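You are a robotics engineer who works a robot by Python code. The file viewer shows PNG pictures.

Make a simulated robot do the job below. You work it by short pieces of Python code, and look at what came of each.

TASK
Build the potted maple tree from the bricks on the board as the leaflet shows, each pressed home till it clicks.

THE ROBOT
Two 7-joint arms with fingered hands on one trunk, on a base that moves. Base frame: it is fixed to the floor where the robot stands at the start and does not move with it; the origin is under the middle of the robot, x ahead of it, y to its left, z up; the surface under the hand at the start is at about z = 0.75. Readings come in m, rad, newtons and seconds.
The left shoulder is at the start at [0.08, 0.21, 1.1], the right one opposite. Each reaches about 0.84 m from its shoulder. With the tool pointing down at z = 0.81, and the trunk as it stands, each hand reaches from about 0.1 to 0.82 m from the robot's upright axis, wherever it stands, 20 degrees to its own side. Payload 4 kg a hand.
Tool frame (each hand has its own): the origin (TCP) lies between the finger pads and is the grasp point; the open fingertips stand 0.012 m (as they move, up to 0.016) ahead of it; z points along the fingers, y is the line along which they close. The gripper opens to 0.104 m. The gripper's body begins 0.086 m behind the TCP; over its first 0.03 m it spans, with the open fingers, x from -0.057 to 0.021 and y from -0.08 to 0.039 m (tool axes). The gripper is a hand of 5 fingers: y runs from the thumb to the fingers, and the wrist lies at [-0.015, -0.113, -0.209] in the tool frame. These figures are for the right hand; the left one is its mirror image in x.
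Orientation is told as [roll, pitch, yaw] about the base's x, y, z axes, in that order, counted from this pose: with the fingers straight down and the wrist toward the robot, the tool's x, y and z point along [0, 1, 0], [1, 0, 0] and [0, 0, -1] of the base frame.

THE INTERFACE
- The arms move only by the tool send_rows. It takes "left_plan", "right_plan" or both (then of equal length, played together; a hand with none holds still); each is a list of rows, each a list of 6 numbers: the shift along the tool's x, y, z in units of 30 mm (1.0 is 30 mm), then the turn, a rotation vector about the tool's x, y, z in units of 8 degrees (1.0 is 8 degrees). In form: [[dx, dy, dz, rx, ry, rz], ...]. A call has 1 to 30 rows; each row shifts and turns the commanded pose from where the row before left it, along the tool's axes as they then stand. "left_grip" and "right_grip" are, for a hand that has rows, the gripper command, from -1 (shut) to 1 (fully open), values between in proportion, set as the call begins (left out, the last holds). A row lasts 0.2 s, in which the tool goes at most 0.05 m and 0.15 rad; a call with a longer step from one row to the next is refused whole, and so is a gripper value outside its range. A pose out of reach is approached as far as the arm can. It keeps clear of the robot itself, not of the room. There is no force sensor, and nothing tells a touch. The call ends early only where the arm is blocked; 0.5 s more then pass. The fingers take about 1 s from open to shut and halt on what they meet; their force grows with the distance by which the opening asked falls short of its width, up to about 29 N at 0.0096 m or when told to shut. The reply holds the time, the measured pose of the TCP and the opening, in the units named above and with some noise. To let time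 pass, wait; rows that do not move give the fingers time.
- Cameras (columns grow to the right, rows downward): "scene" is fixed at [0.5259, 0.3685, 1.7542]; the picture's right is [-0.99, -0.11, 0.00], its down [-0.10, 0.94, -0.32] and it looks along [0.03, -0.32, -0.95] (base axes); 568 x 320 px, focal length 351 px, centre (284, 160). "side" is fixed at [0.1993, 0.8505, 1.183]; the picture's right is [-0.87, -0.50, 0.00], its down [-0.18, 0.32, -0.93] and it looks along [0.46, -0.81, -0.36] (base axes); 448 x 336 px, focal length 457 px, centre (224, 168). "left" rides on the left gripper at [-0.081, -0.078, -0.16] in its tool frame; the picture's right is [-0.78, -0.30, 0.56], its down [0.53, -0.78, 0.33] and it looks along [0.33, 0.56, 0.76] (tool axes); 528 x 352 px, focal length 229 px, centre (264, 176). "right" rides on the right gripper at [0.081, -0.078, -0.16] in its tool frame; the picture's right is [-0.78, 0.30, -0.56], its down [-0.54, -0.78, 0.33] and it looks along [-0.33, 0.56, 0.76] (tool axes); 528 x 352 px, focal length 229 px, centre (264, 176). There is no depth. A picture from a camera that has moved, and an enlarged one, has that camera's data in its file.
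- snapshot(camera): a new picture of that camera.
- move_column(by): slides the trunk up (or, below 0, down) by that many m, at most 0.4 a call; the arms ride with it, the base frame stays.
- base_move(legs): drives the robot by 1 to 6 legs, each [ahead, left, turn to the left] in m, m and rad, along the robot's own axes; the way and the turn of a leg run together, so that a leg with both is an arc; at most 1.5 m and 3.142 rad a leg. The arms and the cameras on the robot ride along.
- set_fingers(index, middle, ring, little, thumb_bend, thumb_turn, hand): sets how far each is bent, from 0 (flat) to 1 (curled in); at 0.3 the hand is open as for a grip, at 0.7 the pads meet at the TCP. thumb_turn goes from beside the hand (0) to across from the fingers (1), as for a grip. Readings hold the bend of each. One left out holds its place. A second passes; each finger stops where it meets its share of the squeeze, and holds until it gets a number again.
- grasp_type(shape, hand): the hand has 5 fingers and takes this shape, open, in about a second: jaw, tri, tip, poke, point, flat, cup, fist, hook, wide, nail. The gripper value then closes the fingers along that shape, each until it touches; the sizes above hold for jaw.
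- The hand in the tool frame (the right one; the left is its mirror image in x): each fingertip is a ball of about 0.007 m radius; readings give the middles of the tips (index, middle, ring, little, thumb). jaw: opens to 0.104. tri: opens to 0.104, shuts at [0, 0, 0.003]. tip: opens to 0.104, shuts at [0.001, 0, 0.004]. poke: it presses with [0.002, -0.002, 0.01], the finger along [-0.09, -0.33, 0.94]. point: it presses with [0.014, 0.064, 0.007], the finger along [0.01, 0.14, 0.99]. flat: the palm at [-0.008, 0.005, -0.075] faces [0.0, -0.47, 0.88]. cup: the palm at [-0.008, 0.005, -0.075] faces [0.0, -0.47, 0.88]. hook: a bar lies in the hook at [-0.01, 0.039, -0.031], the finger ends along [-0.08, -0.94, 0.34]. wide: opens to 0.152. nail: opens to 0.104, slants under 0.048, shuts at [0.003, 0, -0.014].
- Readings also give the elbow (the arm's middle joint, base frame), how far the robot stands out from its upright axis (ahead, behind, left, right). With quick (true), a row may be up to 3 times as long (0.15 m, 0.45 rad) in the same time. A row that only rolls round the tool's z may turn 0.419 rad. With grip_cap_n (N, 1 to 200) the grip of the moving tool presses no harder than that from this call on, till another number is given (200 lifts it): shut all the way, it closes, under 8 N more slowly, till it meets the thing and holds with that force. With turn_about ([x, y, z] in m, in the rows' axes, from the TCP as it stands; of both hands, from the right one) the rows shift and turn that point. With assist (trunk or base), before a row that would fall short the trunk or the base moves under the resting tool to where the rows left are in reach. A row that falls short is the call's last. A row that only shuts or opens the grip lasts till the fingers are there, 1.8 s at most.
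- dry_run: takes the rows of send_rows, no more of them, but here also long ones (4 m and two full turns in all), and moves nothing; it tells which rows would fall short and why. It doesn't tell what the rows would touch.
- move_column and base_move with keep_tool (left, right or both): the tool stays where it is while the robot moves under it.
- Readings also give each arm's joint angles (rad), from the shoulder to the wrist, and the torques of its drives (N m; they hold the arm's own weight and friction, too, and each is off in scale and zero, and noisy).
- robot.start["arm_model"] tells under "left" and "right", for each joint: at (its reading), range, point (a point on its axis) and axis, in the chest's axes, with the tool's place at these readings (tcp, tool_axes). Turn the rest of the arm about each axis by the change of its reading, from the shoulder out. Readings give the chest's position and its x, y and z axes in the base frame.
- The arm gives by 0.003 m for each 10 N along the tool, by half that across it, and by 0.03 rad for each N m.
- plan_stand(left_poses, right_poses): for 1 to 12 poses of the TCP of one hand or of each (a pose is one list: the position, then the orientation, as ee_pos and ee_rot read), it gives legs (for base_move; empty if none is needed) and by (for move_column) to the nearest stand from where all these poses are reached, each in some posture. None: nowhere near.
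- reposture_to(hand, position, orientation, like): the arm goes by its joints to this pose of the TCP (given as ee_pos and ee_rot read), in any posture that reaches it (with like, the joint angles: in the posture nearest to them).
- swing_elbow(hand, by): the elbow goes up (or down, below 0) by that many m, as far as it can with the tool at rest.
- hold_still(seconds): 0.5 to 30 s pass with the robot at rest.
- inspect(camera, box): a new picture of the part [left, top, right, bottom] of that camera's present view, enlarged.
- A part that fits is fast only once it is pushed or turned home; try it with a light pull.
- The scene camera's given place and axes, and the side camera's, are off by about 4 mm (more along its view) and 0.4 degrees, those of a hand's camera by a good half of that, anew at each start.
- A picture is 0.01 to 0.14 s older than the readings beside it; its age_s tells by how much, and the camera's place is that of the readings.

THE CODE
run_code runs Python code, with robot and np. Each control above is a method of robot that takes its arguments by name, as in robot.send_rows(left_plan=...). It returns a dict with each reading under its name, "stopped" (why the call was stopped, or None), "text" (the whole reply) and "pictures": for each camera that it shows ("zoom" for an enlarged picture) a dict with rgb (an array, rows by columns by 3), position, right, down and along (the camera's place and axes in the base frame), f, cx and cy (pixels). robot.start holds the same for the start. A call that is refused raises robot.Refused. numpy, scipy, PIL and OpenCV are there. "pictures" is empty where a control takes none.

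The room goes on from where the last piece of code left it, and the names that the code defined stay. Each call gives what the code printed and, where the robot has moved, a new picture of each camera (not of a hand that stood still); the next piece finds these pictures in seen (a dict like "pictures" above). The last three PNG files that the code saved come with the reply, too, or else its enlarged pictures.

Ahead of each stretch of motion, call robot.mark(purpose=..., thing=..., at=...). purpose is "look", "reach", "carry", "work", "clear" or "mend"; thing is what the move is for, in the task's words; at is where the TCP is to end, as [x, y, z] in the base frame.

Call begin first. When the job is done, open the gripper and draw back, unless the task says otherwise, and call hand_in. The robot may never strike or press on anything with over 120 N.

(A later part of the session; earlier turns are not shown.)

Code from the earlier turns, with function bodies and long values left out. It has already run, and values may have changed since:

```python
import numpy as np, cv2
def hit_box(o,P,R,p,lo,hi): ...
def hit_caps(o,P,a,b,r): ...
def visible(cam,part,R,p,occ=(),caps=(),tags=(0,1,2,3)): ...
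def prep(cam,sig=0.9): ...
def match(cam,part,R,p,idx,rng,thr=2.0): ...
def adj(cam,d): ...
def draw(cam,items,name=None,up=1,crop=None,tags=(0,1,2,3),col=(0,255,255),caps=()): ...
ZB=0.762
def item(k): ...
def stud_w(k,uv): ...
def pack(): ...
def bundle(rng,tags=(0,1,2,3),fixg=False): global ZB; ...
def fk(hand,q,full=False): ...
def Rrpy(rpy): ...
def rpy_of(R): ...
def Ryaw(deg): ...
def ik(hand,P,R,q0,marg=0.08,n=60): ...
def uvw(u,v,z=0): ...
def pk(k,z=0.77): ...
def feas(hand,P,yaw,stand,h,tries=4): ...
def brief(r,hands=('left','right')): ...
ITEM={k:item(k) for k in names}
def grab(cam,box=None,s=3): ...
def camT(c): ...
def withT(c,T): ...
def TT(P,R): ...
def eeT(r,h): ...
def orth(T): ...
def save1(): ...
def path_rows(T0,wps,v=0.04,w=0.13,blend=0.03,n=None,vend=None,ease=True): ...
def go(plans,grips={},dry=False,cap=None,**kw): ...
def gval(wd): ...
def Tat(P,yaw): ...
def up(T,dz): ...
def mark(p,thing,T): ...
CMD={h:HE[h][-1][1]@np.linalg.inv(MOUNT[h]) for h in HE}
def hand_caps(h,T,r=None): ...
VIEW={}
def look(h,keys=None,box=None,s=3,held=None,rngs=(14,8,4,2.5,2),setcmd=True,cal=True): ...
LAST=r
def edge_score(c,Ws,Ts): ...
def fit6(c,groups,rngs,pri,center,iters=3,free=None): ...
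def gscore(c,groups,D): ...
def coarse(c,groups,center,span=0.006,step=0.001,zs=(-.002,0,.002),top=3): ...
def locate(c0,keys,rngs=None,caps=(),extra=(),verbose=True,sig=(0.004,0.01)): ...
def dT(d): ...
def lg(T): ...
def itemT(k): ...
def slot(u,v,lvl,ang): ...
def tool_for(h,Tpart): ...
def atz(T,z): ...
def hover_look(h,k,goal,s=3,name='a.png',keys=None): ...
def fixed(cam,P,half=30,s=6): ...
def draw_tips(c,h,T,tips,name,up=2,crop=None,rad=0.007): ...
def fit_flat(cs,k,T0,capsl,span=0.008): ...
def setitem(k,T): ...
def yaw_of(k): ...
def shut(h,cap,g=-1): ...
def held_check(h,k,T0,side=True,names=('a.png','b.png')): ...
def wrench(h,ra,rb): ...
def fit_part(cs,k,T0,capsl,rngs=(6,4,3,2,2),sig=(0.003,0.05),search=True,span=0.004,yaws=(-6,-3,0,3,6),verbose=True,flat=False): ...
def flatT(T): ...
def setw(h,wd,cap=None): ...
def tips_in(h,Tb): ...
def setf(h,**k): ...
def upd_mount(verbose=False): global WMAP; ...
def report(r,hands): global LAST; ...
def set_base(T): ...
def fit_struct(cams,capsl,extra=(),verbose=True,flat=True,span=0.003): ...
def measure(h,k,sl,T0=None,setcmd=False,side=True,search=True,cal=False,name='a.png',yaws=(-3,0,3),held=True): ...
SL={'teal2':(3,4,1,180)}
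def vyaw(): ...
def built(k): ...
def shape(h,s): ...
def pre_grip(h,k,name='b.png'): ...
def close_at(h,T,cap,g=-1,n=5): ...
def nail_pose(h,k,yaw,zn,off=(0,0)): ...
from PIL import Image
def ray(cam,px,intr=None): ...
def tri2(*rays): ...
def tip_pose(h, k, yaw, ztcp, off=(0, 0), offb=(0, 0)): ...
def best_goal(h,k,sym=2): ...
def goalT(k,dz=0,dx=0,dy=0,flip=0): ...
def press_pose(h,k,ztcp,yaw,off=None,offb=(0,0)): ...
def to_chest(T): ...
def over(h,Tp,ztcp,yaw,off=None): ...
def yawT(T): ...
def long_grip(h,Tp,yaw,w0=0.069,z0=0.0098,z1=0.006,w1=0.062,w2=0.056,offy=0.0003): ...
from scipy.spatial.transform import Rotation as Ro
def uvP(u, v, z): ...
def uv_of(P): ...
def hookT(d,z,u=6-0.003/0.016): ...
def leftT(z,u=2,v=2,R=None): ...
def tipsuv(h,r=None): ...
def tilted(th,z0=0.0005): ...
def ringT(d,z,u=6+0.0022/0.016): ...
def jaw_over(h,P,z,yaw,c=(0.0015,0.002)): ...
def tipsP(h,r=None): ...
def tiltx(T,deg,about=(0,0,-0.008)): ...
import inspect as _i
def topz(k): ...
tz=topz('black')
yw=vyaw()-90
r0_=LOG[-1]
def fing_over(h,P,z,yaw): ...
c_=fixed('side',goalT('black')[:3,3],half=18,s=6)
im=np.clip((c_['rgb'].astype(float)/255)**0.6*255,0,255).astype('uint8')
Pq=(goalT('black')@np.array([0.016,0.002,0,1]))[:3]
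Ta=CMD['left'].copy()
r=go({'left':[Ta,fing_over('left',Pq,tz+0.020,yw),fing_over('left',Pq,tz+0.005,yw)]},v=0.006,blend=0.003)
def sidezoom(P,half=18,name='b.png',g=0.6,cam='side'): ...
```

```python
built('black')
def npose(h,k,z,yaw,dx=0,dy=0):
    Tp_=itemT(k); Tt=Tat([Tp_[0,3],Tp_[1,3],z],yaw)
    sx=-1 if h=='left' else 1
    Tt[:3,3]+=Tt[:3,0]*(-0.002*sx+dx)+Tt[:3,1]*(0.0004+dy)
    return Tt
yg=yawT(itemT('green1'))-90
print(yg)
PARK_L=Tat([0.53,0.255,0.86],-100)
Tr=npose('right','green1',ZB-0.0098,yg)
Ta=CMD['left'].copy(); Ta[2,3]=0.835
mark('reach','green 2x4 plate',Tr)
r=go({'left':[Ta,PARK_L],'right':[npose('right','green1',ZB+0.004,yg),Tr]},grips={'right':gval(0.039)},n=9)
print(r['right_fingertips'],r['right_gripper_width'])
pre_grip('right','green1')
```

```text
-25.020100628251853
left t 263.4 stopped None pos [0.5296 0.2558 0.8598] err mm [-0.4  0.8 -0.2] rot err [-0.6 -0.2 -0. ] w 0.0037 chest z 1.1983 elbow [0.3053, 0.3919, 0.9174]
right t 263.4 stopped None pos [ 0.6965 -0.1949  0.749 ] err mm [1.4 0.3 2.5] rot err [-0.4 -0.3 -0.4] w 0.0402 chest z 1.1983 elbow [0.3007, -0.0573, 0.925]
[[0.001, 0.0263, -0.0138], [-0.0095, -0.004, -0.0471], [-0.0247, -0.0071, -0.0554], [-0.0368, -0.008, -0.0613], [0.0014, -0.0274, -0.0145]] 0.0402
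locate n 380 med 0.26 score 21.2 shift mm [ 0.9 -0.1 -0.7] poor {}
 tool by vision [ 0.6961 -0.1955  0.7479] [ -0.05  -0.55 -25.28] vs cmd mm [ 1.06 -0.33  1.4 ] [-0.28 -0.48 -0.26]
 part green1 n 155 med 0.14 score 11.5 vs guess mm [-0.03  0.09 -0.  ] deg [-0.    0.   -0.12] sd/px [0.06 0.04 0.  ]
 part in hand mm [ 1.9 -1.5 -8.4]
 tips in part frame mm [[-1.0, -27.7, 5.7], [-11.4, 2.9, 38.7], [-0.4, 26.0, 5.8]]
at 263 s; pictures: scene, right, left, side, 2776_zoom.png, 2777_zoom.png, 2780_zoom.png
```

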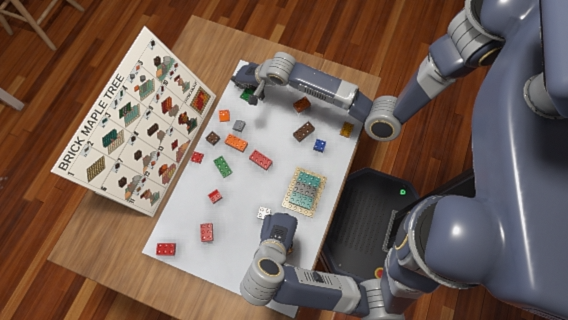

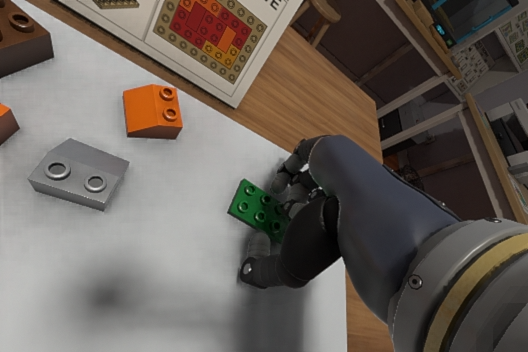

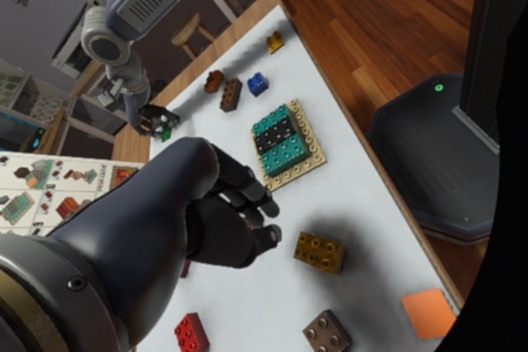

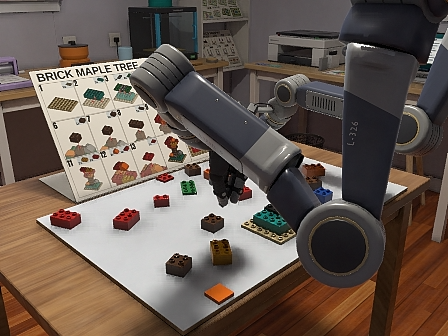

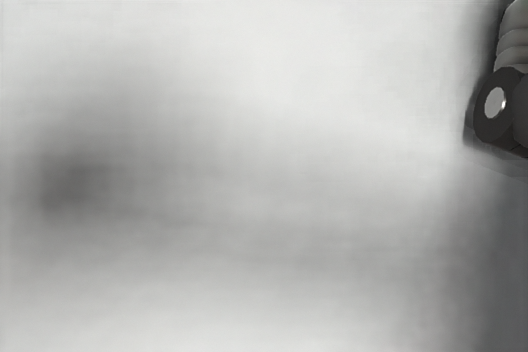

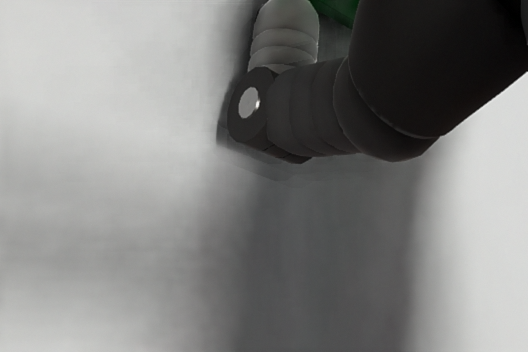

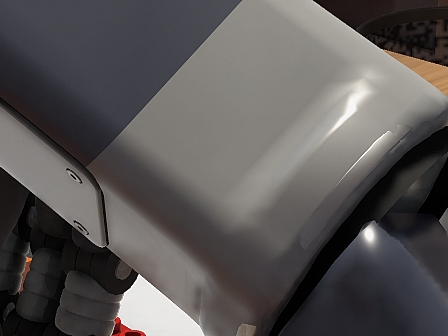

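```python
r=setw('right',0.034,8)
r=setw('right',0.0288,8)
T0g=itemT('green1').copy()
```

```text
right t 264.4 stopped None pos [ 0.6966 -0.1938  0.7479] err mm [0.4 1.7 0. ] rot err [-0.1  0.2  0.1] w 0.0295 chest z 1.1982 elbow [0.3007, -0.0573, 0.925]
[[0.0017, 0.02, -0.0155], [-0.0085, -0.0042, -0.0523], [0.0016, -0.0217, -0.0165]] [0.71, 0.96, 0.98, 0.99, 0.5, 1.0] [-0.23, 10.39, -0.88, 3.39, -0.03, 0.17, -0.09]
right t 265.2 stopped None pos [ 0.6966 -0.194   0.7475] err mm [ 0.4  1.5 -0.4] rot err [-0.1  0.2  0.1] w 0.0284 chest z 1.1982 elbow [0.3007, -0.0573, 0.925]
[[0.0017, 0.02, -0.0155], [-0.0085, -0.0042, -0.0523], [0.0023, -0.0203, -0.0161]] [0.71, 0.96, 0.98, 0.99, 0.5, 1.0] [-0.6, 10.18, -0.82, 3.72, -0.1, 0.09, -0.06]
at 265 s; pictures: scene, right, side
```

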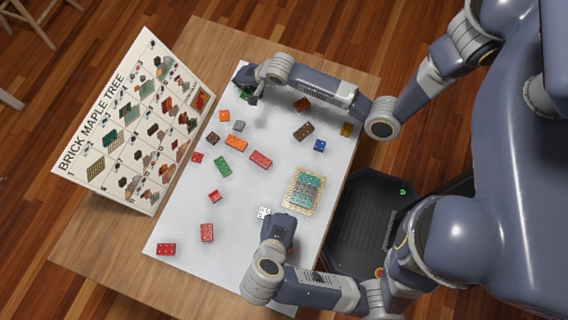

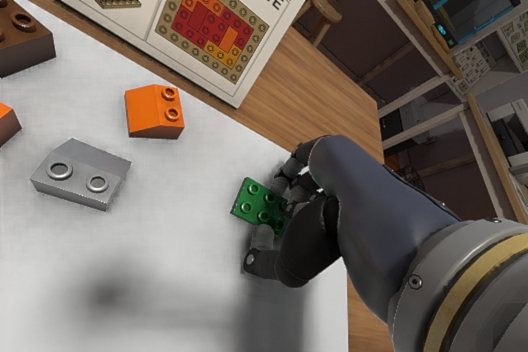

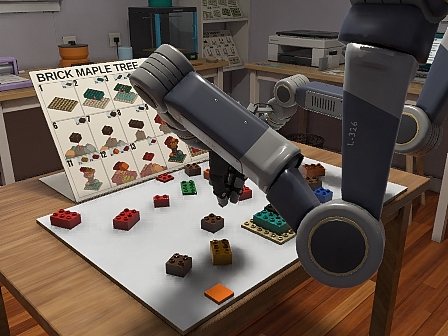

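```python
Tn=up(CMD['right'],0.012)
mark('carry','green 2x4 plate',Tn)
r=go({'right':[Tn]},v=0.004)
print(r['right_fingertips'],r['right_gripper_width'])
T_=held_check('right','green1',up(T0g,0.008),side=False)
```

```text
right t 267.4 stopped None pos [ 0.6955 -0.1953  0.7579] err mm [-0.7  0.2 -2. ] rot err [-0.2  0.2  0.1] w 0.029 chest z 1.1986 elbow [0.3002, -0.0585, 0.9293]
[[0.0021, 0.0219, -0.0141], [-0.009, -0.0036, -0.047], [-0.0242, -0.0071, -0.0551], [-0.0361, -0.0077, -0.0611], [0.0018, -0.0218, -0.0142]] 0.029
locate n 402 med 0.27 score 21.1 shift mm [ 0.8 -0.6 -0.6] poor {'orange24': 0.89}
 tool by vision [ 0.695  -0.1961  0.7576] [ -0.13  -0.36 -25.15] vs cmd mm [-1.14 -0.59 -2.23] [0.01 0.21 0.12]
 part green1 n 135 med 0.07 score 23.1 vs guess mm [-1.16 -0.63 -8.3 ] deg [-0.22 -0.07 -0.36] sd/px [0.12 0.22 0.41]
 in hand mm [ 1.87 -1.59  1.66]  part z-ZB -0.3 tilt [-0.07  0.22]
at 267 s; pictures: scene, right, side, a.png, b.png
```

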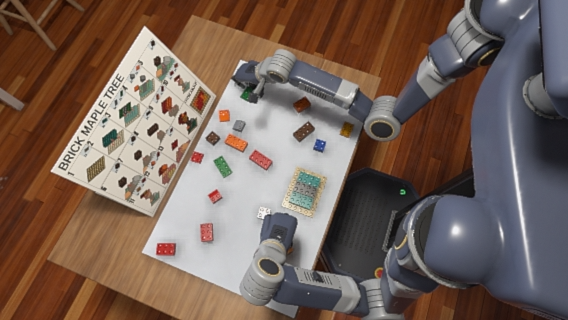

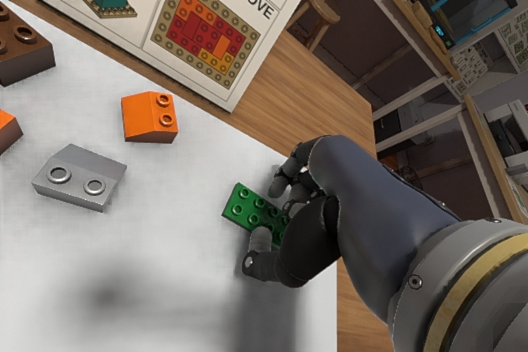

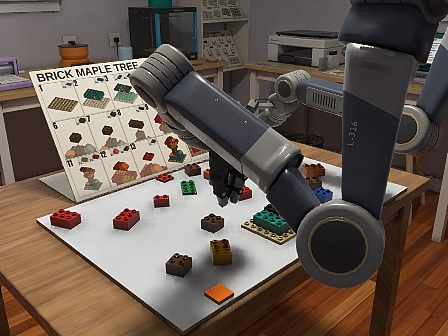

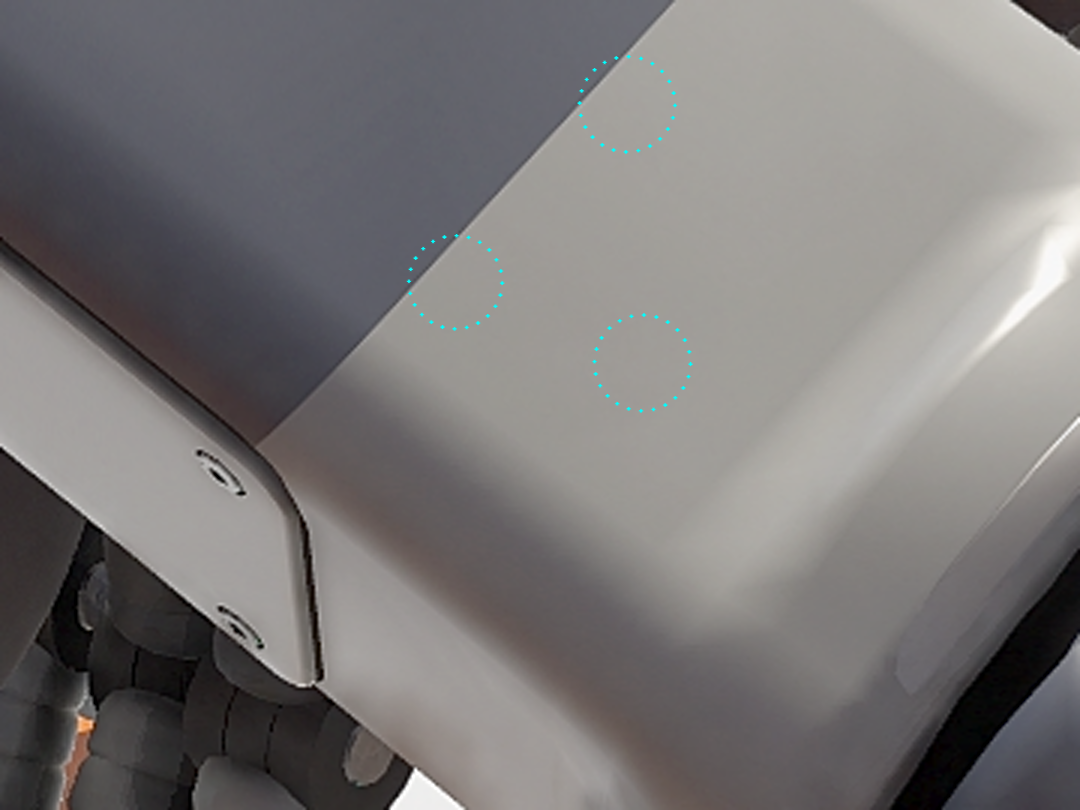

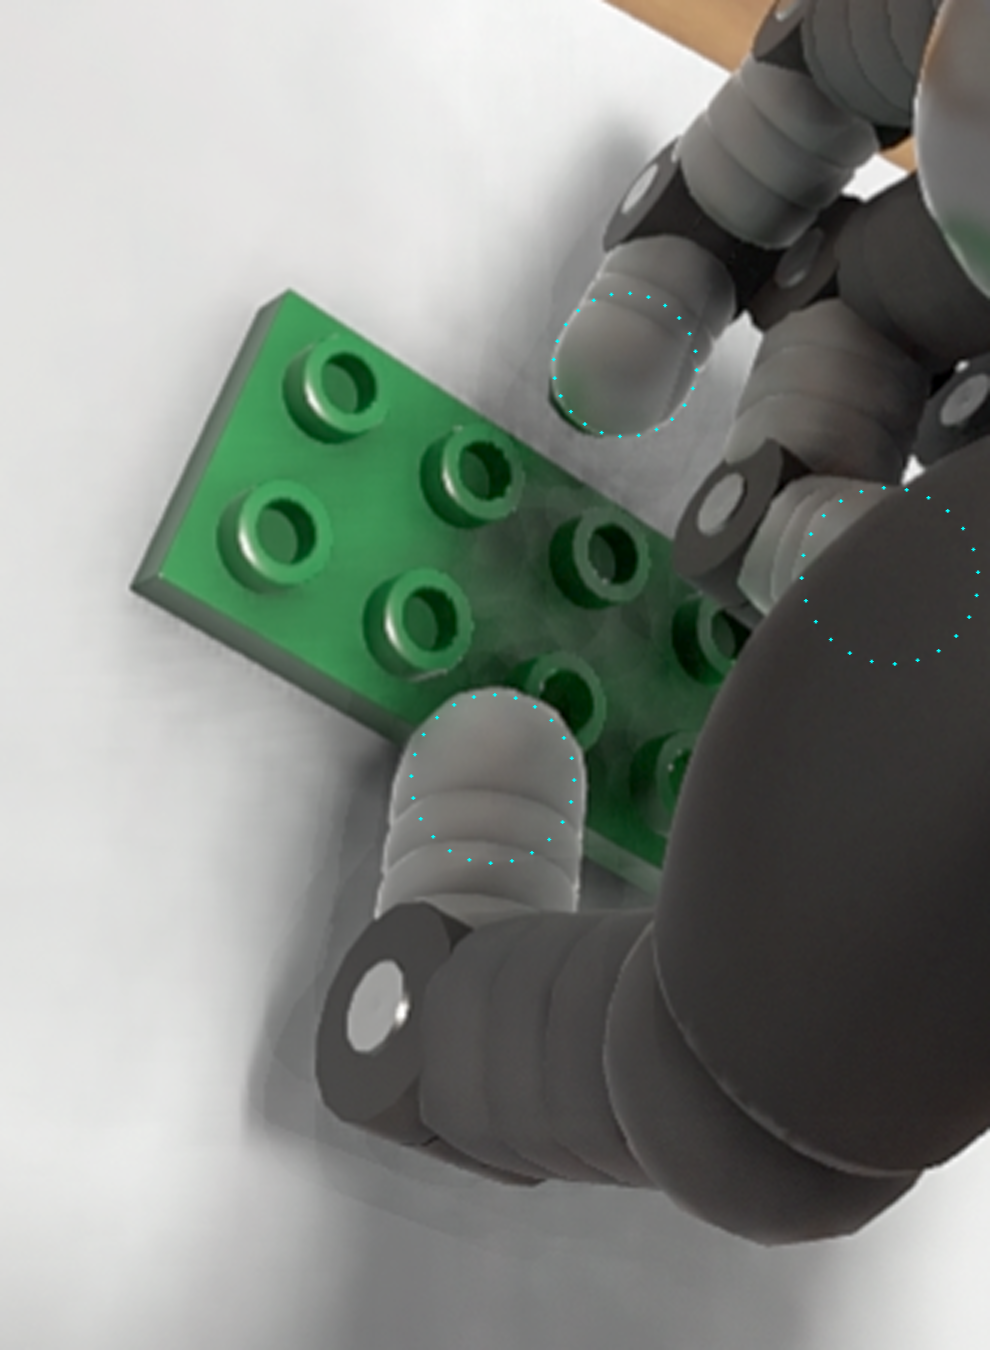

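```python
look('right')
setitem('green1',flatT(T_))
Tr=npose('right','green1',ZB-0.0092,yawT(itemT('green1'))-90,dy=-0.0003)
mark('mend','green 2x4 plate',Tr)
r=setw('right',0.037)
r=go({'right':[Tr]},v=0.004)
r=setw('right',0.0260,8)
Tn=up(CMD['right'],0.013)
mark('carry','green 2x4 plate',Tn)
r=go({'right':[Tn]},v=0.006)
print(r['right_fingertips'],r['right_gripper_width'])
T_=held_check('right','green1',up(itemT('green1'),0.006),side=False)
```

```text
locate n 517 med 0.59 score 19.4 shift mm [ 1.6 -0.1  0.4] poor {'green1': 0.98, 'brownA': 0.76, 'gslope': 0.7}
 tool by vision [ 0.695  -0.1963  0.7589] [ -0.52  -0.17 -25.03] vs cmd mm [-1.11 -0.77 -0.93] [-0.26  0.54  0.24]
right t 267.9 stopped None pos [ 0.6956 -0.1955  0.758 ] err mm [ 0.5  0.8 -0.9] rot err [ 0.1 -0.3 -0.3] w 0.0366 chest z 1.1986 elbow [0.3002, -0.0585, 0.9293]
[[0.0009, 0.025, -0.0144], [-0.009, -0.0036, -0.047], [0.0007, -0.0264, -0.0148]] [0.67, 0.93, 0.95, 0.96, 0.46, 1.0] [-0.6, 12.79, -1.41, 4.9, 0.0, 0.78, -0.03]
right t 269.3 stopped None pos [ 0.6955 -0.1947  0.7486] err mm [1.9 0.9 1.5] rot err [-0.  -0.5 -0.5] w 0.0377 chest z 1.1984 elbow [0.2966, -0.0606, 0.9266]
right t 270.0 stopped None pos [ 0.6947 -0.1944  0.7489] err mm [1.1 1.2 1.8] rot err [-0.1 -0.4 -0.4] w 0.0313 chest z 1.1983 elbow [0.2976, -0.0607, 0.9252]
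[[0.0022, 0.0206, -0.0147], [-0.009, -0.0036, -0.047], [0.0018, -0.0222, -0.0157]] [0.71, 0.93, 0.95, 0.96, 0.5, 1.0] [-0.88, 10.75, -1.04, 3.6, 0.2, 0.2, -0.1]
right t 271.3 stopped None pos [ 0.6937 -0.1941  0.7582] err mm [ 0.1  1.5 -1.9] rot err [-0.1 -0.3 -0.3] w 0.0234 chest z 1.1979 elbow [0.2985, -0.0606, 0.9245]
[[0.0011, 0.0176, -0.0142], [-0.0091, -0.0044, -0.0516], [-0.0243, -0.0056, -0.0602], [-0.0359, -0.0071, -0.065], [0.0022, -0.0198, -0.015]] 0.0234
locate n 404 med 0.27 score 21.2 shift mm [-0.2  1.3 -1. ] poor {'orange24': 0.87}
 tool by vision [ 0.6933 -0.1952  0.7578] [  0.25  -0.12 -25.7 ] vs cmd mm [-0.32  0.4  -2.31] [ 0.17 -0.22 -0.2 ]
 part green1 n 90 med 0.55 score 18.2 vs guess mm [-5.36  4.8   6.65] deg [-0.28  1.39 -3.31] sd/px [0.37 0.41 0.87]
 in hand mm [  3.83  -6.53 -11.15]  part z-ZB 12.65 tilt [1.4  0.24]
at 271 s; pictures: scene, right, side, a.png, b.png
```

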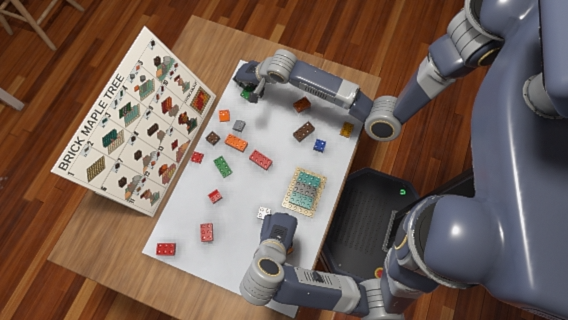

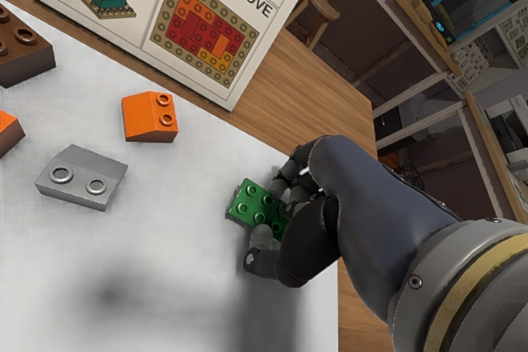

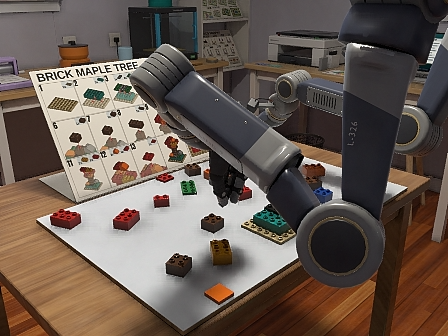

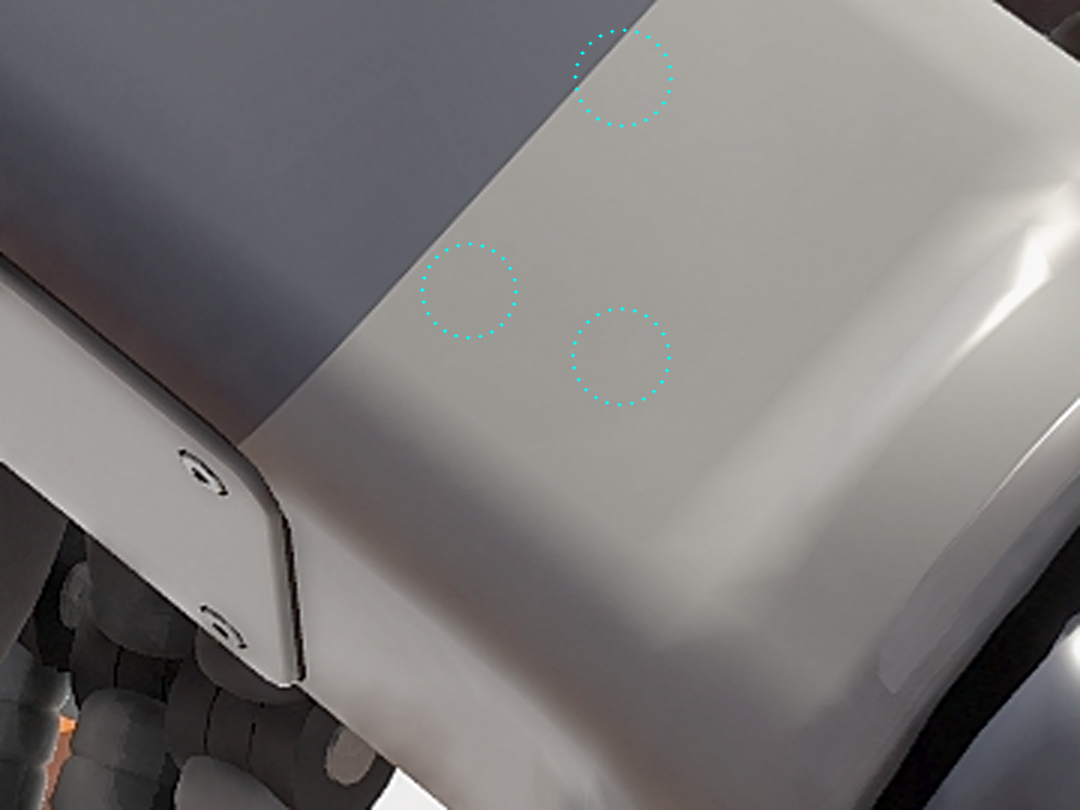

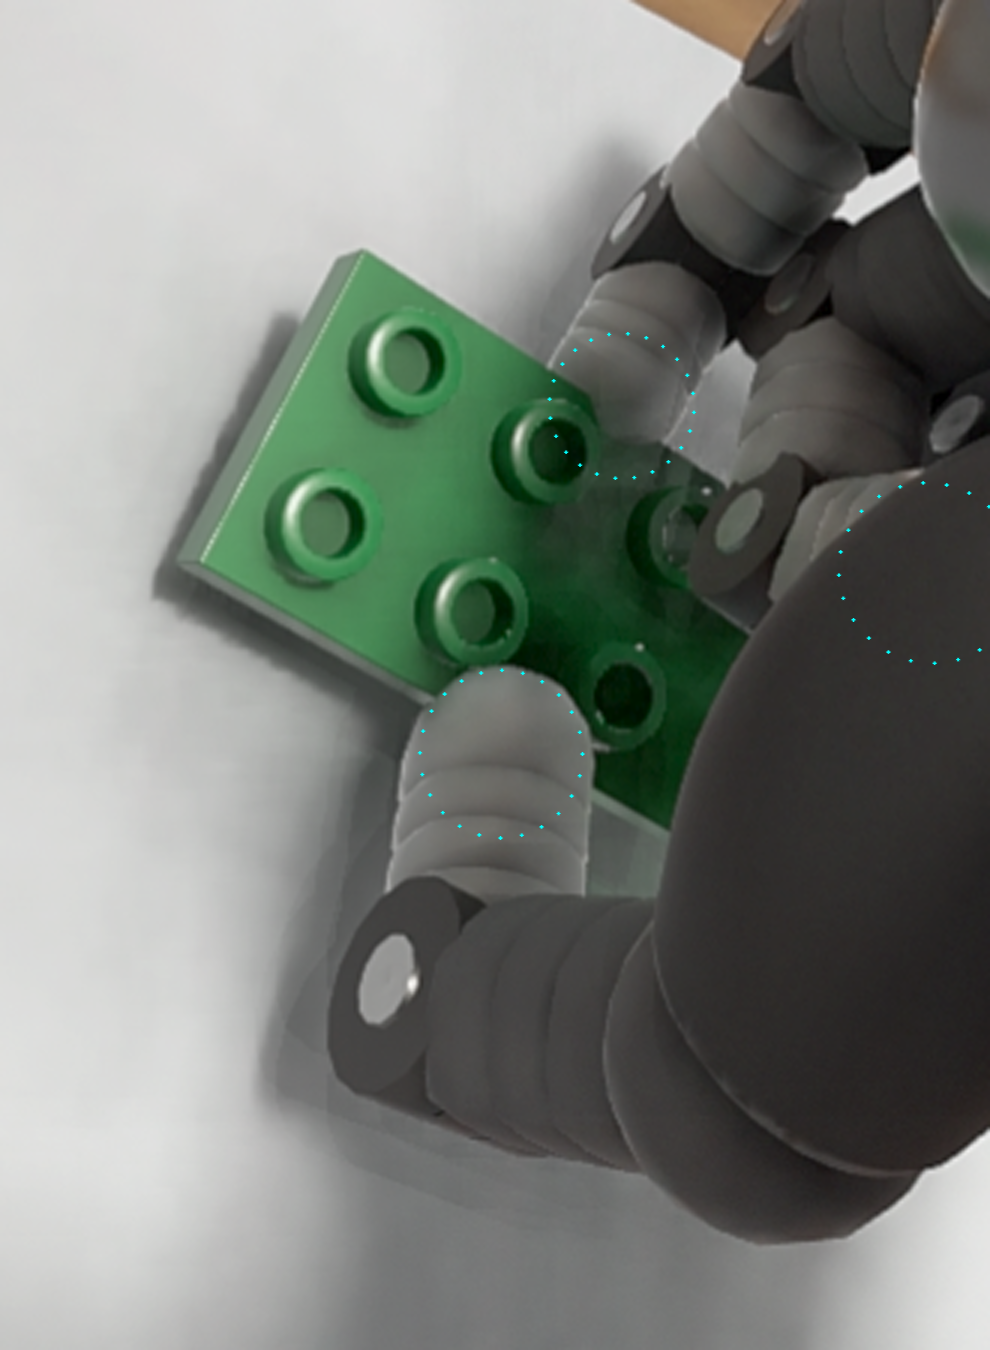

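```python
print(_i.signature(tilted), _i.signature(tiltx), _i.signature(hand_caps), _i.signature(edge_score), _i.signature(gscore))
print(VIEW.keys(), type(VIEW['right']), LAST.keys())
import io,contextlib
def quiet(fn,*a,**k):
    s=io.StringIO()
    with contextlib.redirect_stdout(s): out=fn(*a,**k)
    return out,s.getvalue()
def rotx(T,deg):
    Q=np.eye(4); Q[:3,:3]=Ro.from_euler('x',deg,degrees=True).as_matrix(); return T@Q
for tl in (-30,-20,-10,10):
    Tg_=rotx(up(itemT('green1'),0.009),tl)
    T_,s=quiet(held_check,'right','green1',Tg_,side=False)
    print(tl,s.split('\n')[2:4])
```

```text
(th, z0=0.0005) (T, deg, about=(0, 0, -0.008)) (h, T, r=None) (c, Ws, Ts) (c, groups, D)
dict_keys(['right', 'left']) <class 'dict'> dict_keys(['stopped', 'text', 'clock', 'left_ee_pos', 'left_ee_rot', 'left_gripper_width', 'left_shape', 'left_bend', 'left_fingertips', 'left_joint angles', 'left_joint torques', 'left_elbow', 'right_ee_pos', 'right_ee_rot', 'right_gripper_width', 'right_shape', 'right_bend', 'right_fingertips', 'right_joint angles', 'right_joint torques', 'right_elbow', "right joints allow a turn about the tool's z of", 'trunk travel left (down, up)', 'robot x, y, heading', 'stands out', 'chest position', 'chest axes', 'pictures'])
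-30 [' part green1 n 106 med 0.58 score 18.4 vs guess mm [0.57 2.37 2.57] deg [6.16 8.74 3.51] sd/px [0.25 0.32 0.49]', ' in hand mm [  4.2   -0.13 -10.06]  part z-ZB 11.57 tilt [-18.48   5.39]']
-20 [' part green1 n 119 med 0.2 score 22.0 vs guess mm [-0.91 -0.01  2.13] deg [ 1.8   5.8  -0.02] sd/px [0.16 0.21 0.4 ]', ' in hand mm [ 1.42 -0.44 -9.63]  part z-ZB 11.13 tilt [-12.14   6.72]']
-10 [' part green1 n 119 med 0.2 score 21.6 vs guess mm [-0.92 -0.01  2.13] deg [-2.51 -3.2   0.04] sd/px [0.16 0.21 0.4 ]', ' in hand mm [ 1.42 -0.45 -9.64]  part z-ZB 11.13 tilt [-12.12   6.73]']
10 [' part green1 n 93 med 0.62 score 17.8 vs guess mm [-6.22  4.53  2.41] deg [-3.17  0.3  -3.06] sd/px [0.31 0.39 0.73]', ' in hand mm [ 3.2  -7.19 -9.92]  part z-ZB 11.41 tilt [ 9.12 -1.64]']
at 271 s; pictures: a.png, b.png
```

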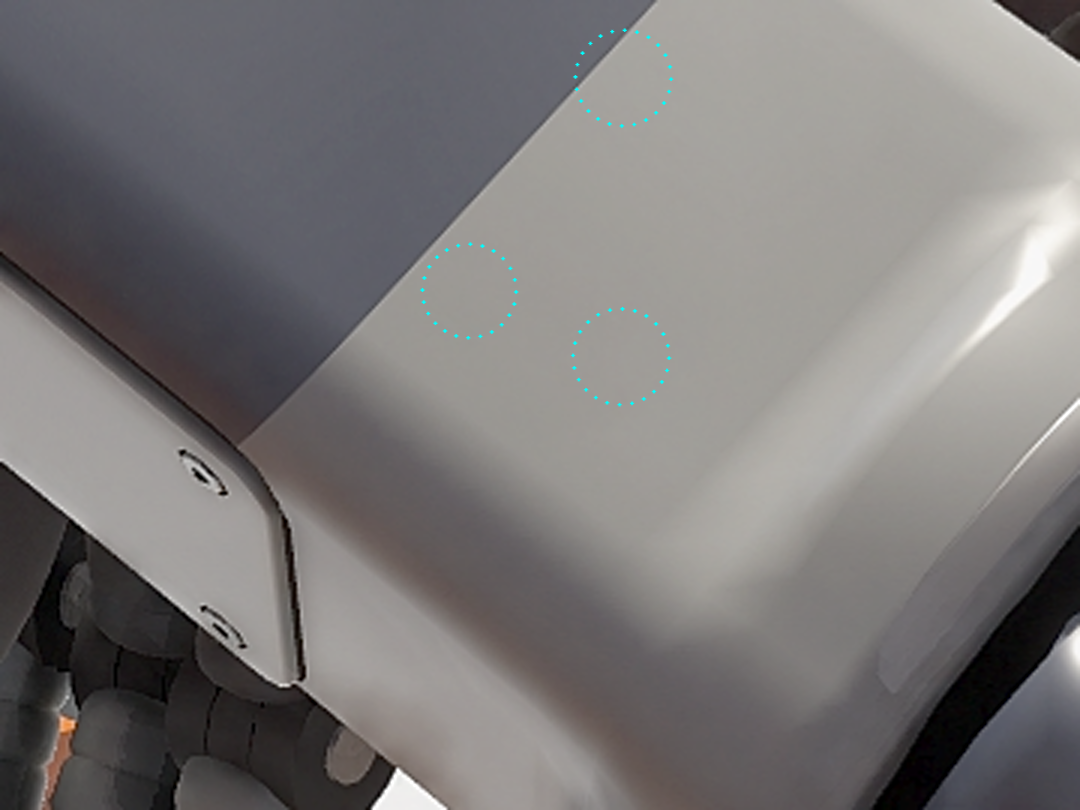

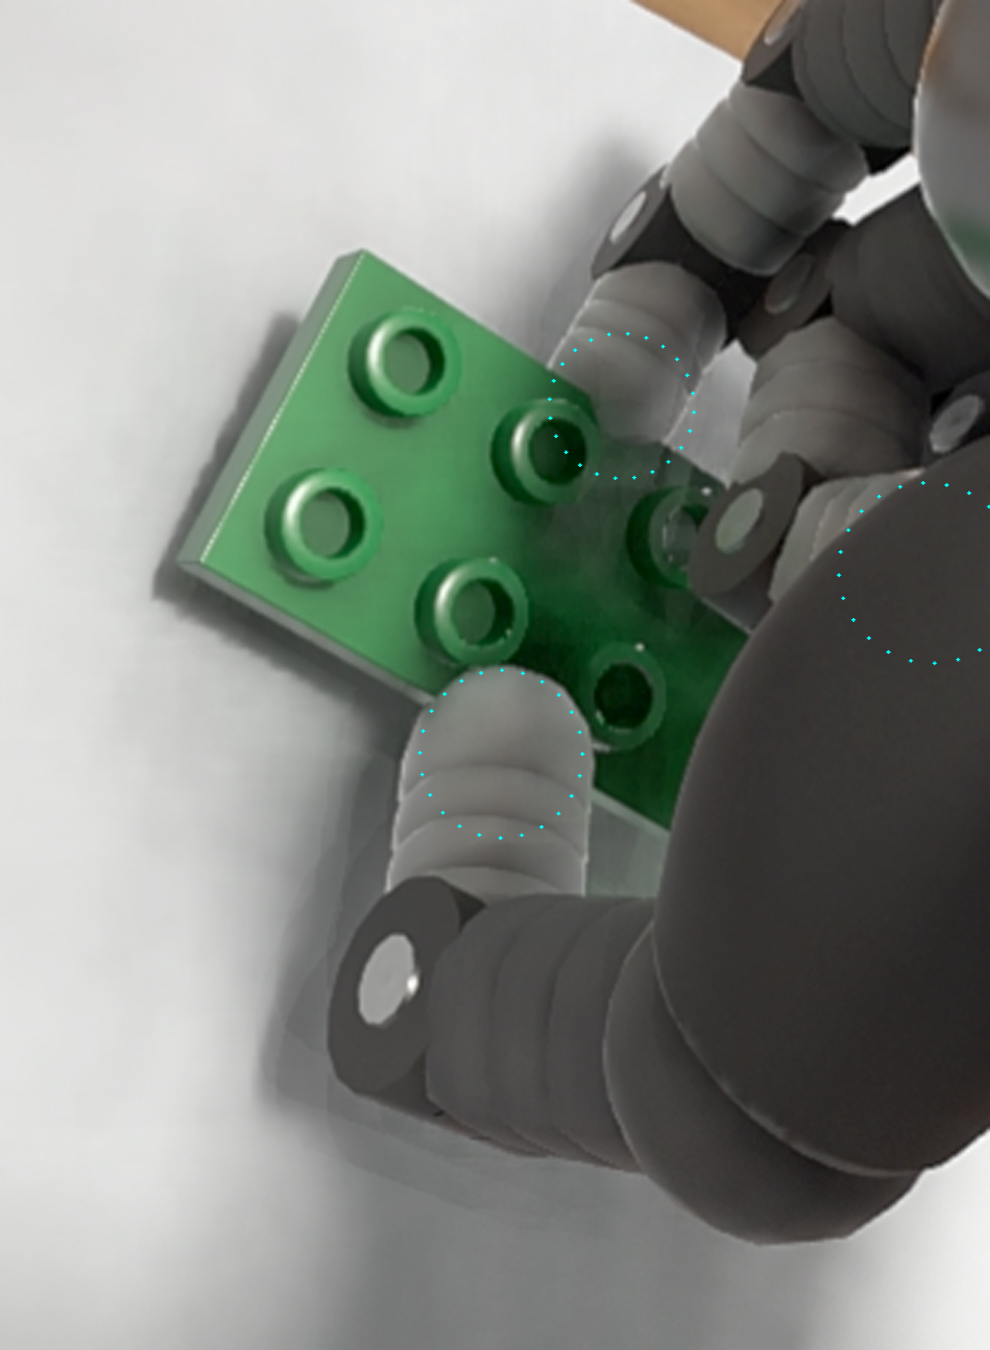

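```python
T1_,s=quiet(held_check,'right','green1',rotx(up(itemT('green1'),0.011),-14),side=False); print(s)
r=robot.hold_still(seconds=2)
print(r['right_fingertips'],r['right_gripper_width'])
T2_=held_check('right','green1',T1_,side=False)
```

```text
locate n 403 med 0.26 score 21.1 shift mm [-0.2  1.3 -1. ] poor {'orange24': 0.88}
 tool by vision [ 0.6933 -0.1952  0.7578] [  0.25  -0.13 -25.7 ] vs cmd mm [-0.32  0.4  -2.3 ] [ 0.17 -0.22 -0.2 ]
 part green1 n 119 med 0.2 score 21.7 vs guess mm [-0.91 -0.01  0.13] deg [-0.78  0.38  0.02] sd/px [0.15 0.21 0.4 ]
 in hand mm [ 1.42 -0.44 -9.63]  part z-ZB 11.13 tilt [-12.14   6.72]

[[0.0011, 0.0176, -0.0142], [-0.009, -0.0035, -0.0495], [-0.025, -0.007, -0.0568], [-0.0355, -0.008, -0.0633], [0.0022, -0.0198, -0.015]] 0.0235
locate n 400 med 0.26 score 21.1 shift mm [-0.1  1.2 -1. ] poor {'orange24': 0.89}
 tool by vision [ 0.6934 -0.1953  0.7578] [  0.25  -0.16 -25.71] vs cmd mm [-0.2   0.35 -2.27] [ 0.16 -0.25 -0.21]
 part green1 n 118 med 0.24 score 21.1 vs guess mm [ 0.27 -0.09  0.12] deg [ 0.35  0.34 -0.04] sd/px [0.16 0.22 0.42]
 in hand mm [ 1.45 -0.28 -9.71]  part z-ZB 11.25 tilt [-11.81   6.39]
at 273 s; pictures: scene, side, a.png, b.png
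```

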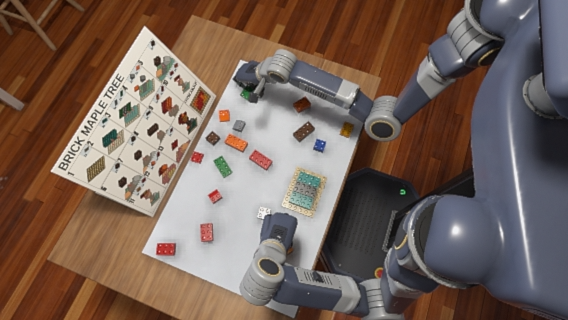

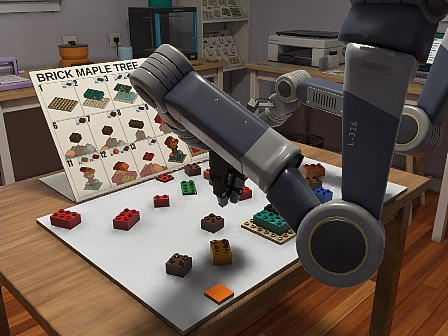

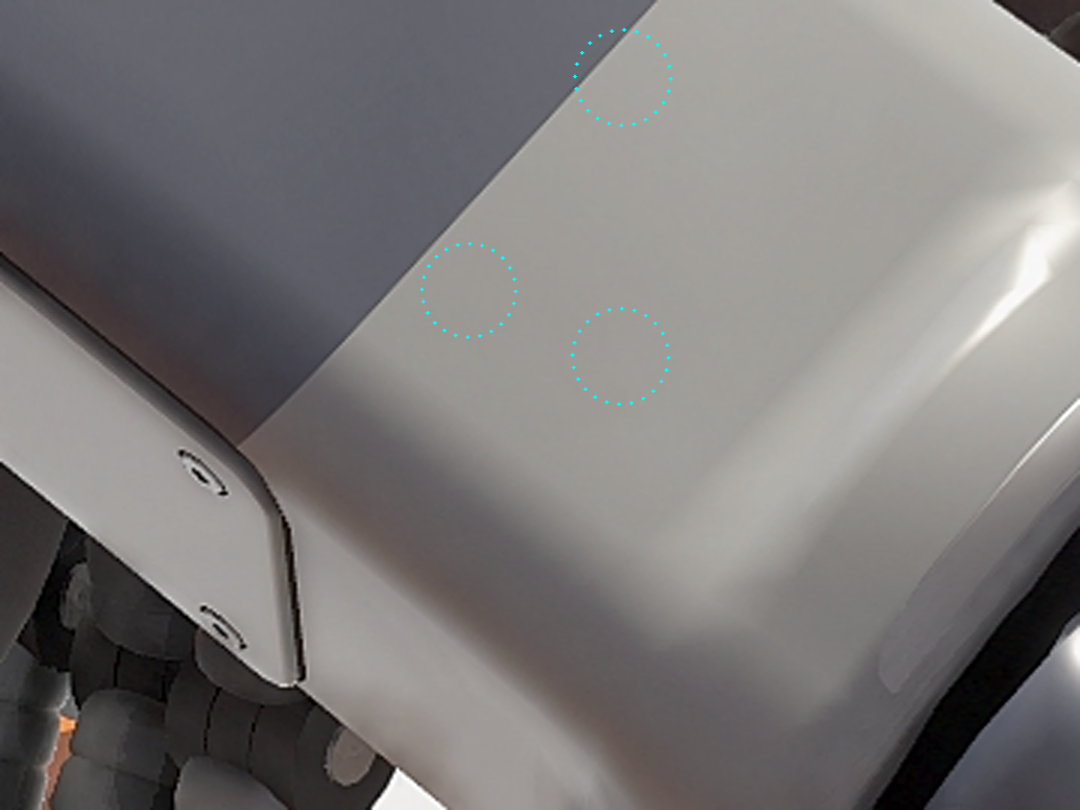

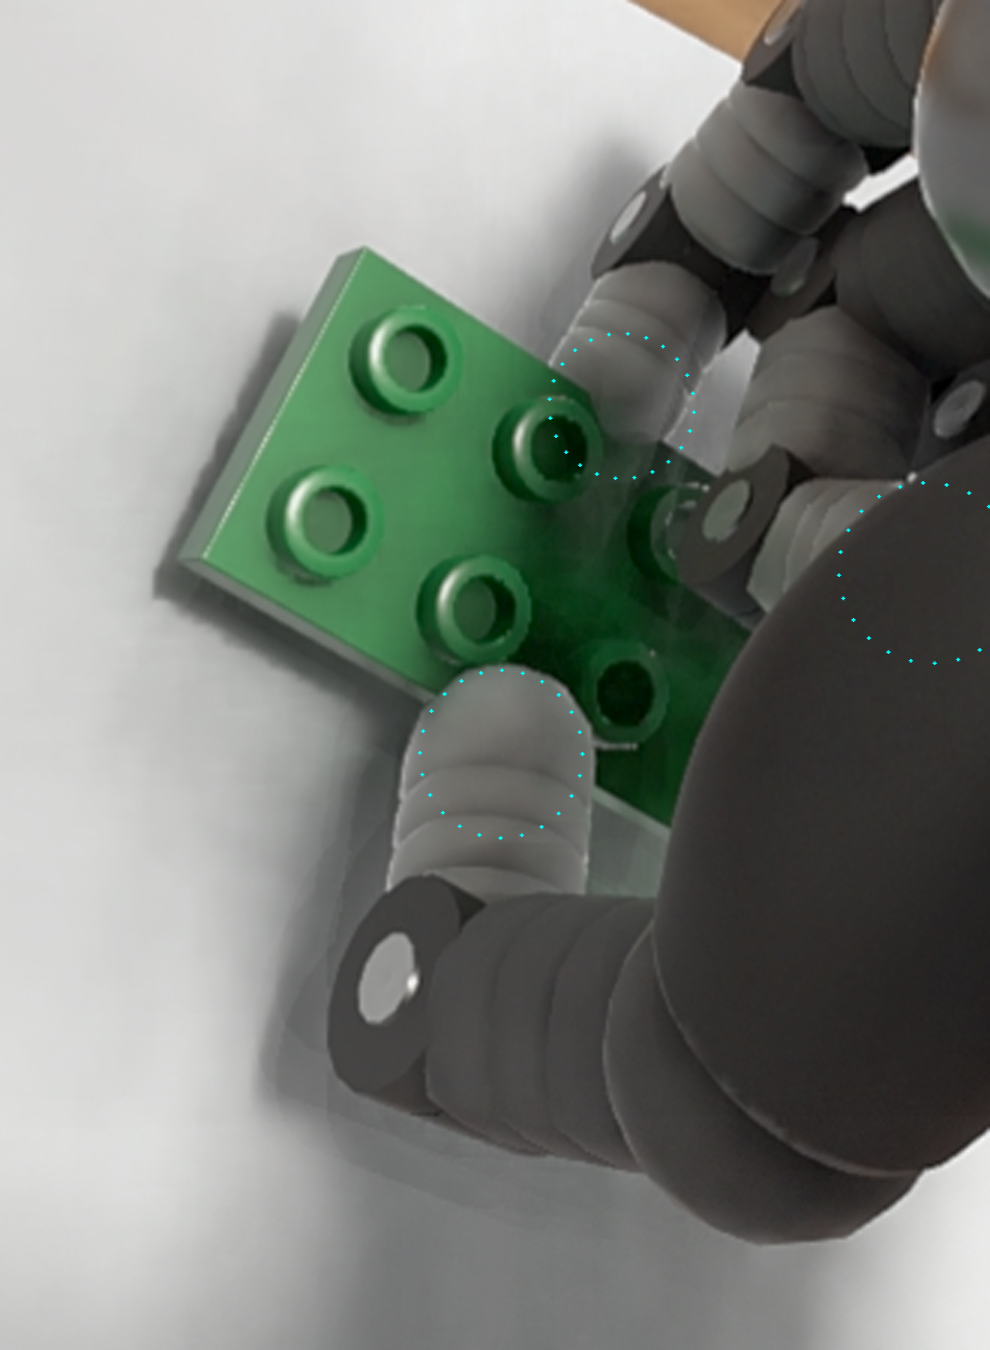

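```python
look('right',held='green1',keys=[k for k in ITEM if k!='green1'])
del ITEM['green1']
SL['green1']=(2,3,4,270); SL['green2']=(6,3,4,270)
Tg=tool_for('right',goalT('green1',0.026))
print(Tg[:3,3],np.degrees(rpy_of(Tg[:3,:3])))
PARK_L=Tat([0.56,0.335,0.87],-95)
planR=[up(CMD['right'],0.05),Tat([0.62,-0.06,0.82],15),up(Tg,0.012),Tg]
go({'right':planR,'left':[PARK_L]},dry=True,v=0.025,w=0.1)
```

```text
locate n 403 med 0.26 score 21.1 shift mm [-0.1  1.2 -1. ] poor {'orange24': 0.88}
 tool by vision [ 0.6934 -0.1953  0.7578] [  0.25  -0.15 -25.71] vs cmd mm [-0.2   0.35 -2.27] [ 0.16 -0.25 -0.21]
[0.4985 0.143  0.7983] [ 0.9061 13.38   74.8864]
22 rows; every row is in reach
left fingertips at the last pose, as now bent (base frame): [[0.55, 0.328, 0.869], [0.567, 0.327, 0.87], [0.583, 0.325, 0.874], [0.599, 0.321, 0.886], [0.558, 0.347, 0.87]]
right fingertips at the last pose, as now bent (base frame): [[0.5, 0.165, 0.813], [0.507, 0.149, 0.851], [0.523, 0.144, 0.86], [0.533, 0.141, 0.866], [0.49, 0.129, 0.822]]
at 273 s; pictures: scene, side, 2945_zoom.png, 2946_zoom.png, 2947_zoom.png
```

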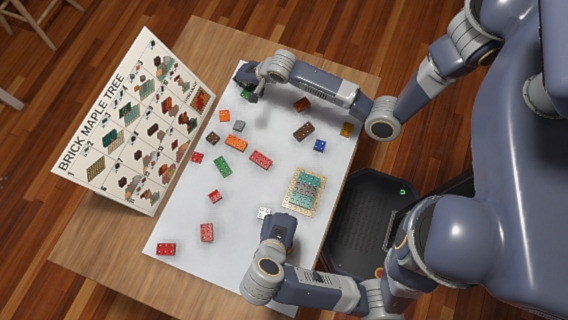

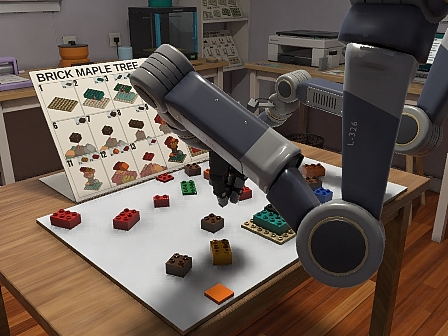

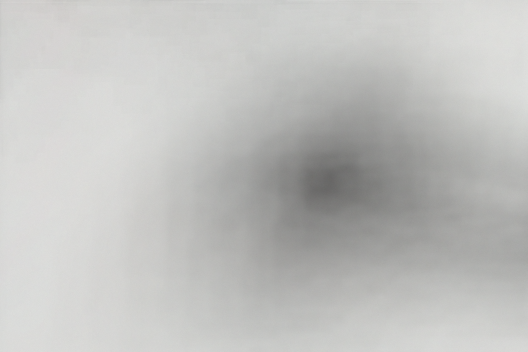

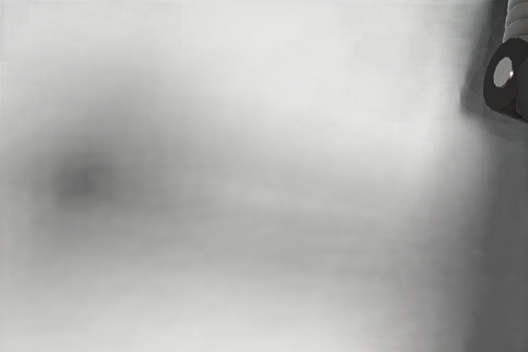

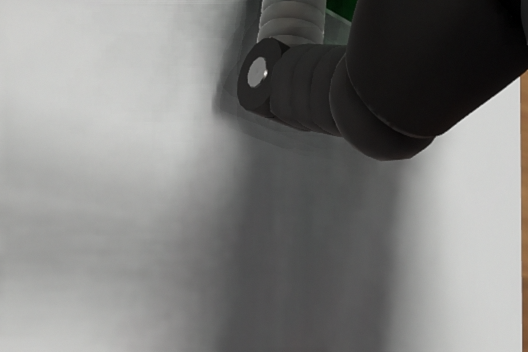

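```python
mark('carry','green 2x4 plate',Tg)
r=go({'right':planR,'left':[PARK_L]},v=0.025,w=0.1)
print(r['right_fingertips'],r['right_gripper_width'])
Tp=measure('right','green1',SL['green1'],setcmd=True,side=False)
```

```text
right t 278.0 stopped None pos [0.4984 0.1436 0.7976] err mm [-0.1  0.6 -0.7] rot err [-0.2 -0.2  0.2] w 0.0235 chest z 1.198 elbow [0.2494, -0.0468, 0.9175]
left t 278.0 stopped None pos [0.5601 0.3365 0.8692] err mm [ 0.1  1.5 -0.8] rot err [-0.5 -0.1  0.2] w 0.0037 chest z 1.198 elbow [0.3046, 0.4715, 0.966]
[[0.0011, 0.0176, -0.0142], [-0.009, -0.0035, -0.0495], [-0.025, -0.007, -0.0568], [-0.0355, -0.008, -0.0633], [0.0022, -0.0198, -0.015]] 0.0235
locate n 482 med 0.19 score 24.6 shift mm [ 3.4 -2.5  0.6] poor {}
 tool by vision [0.4982 0.1456 0.7987] [ 0.86 13.61 74.93] vs cmd mm [-0.32  2.61  0.41] [-0.23  0.02  0.06]
 base n 915 med 0.39 score 18.8 moved mm [-0.3  0.2  0. ] deg [-0.    0.    0.01]
 part green1 n 120 med 0.19 score 22.3 vs guess mm [-0.23  0.02 -0.23] deg [-0.47  1.18  0.02] sd/px [0.17 0.11 0.46]
 => part in goal frame mm [ 0.87 -2.33 26.17] deg [ 0.99 -0.98  0.07] in hand [ 1.7 -0.3 -9.5]
at 278 s; pictures: scene, right, left, side, a.png
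```

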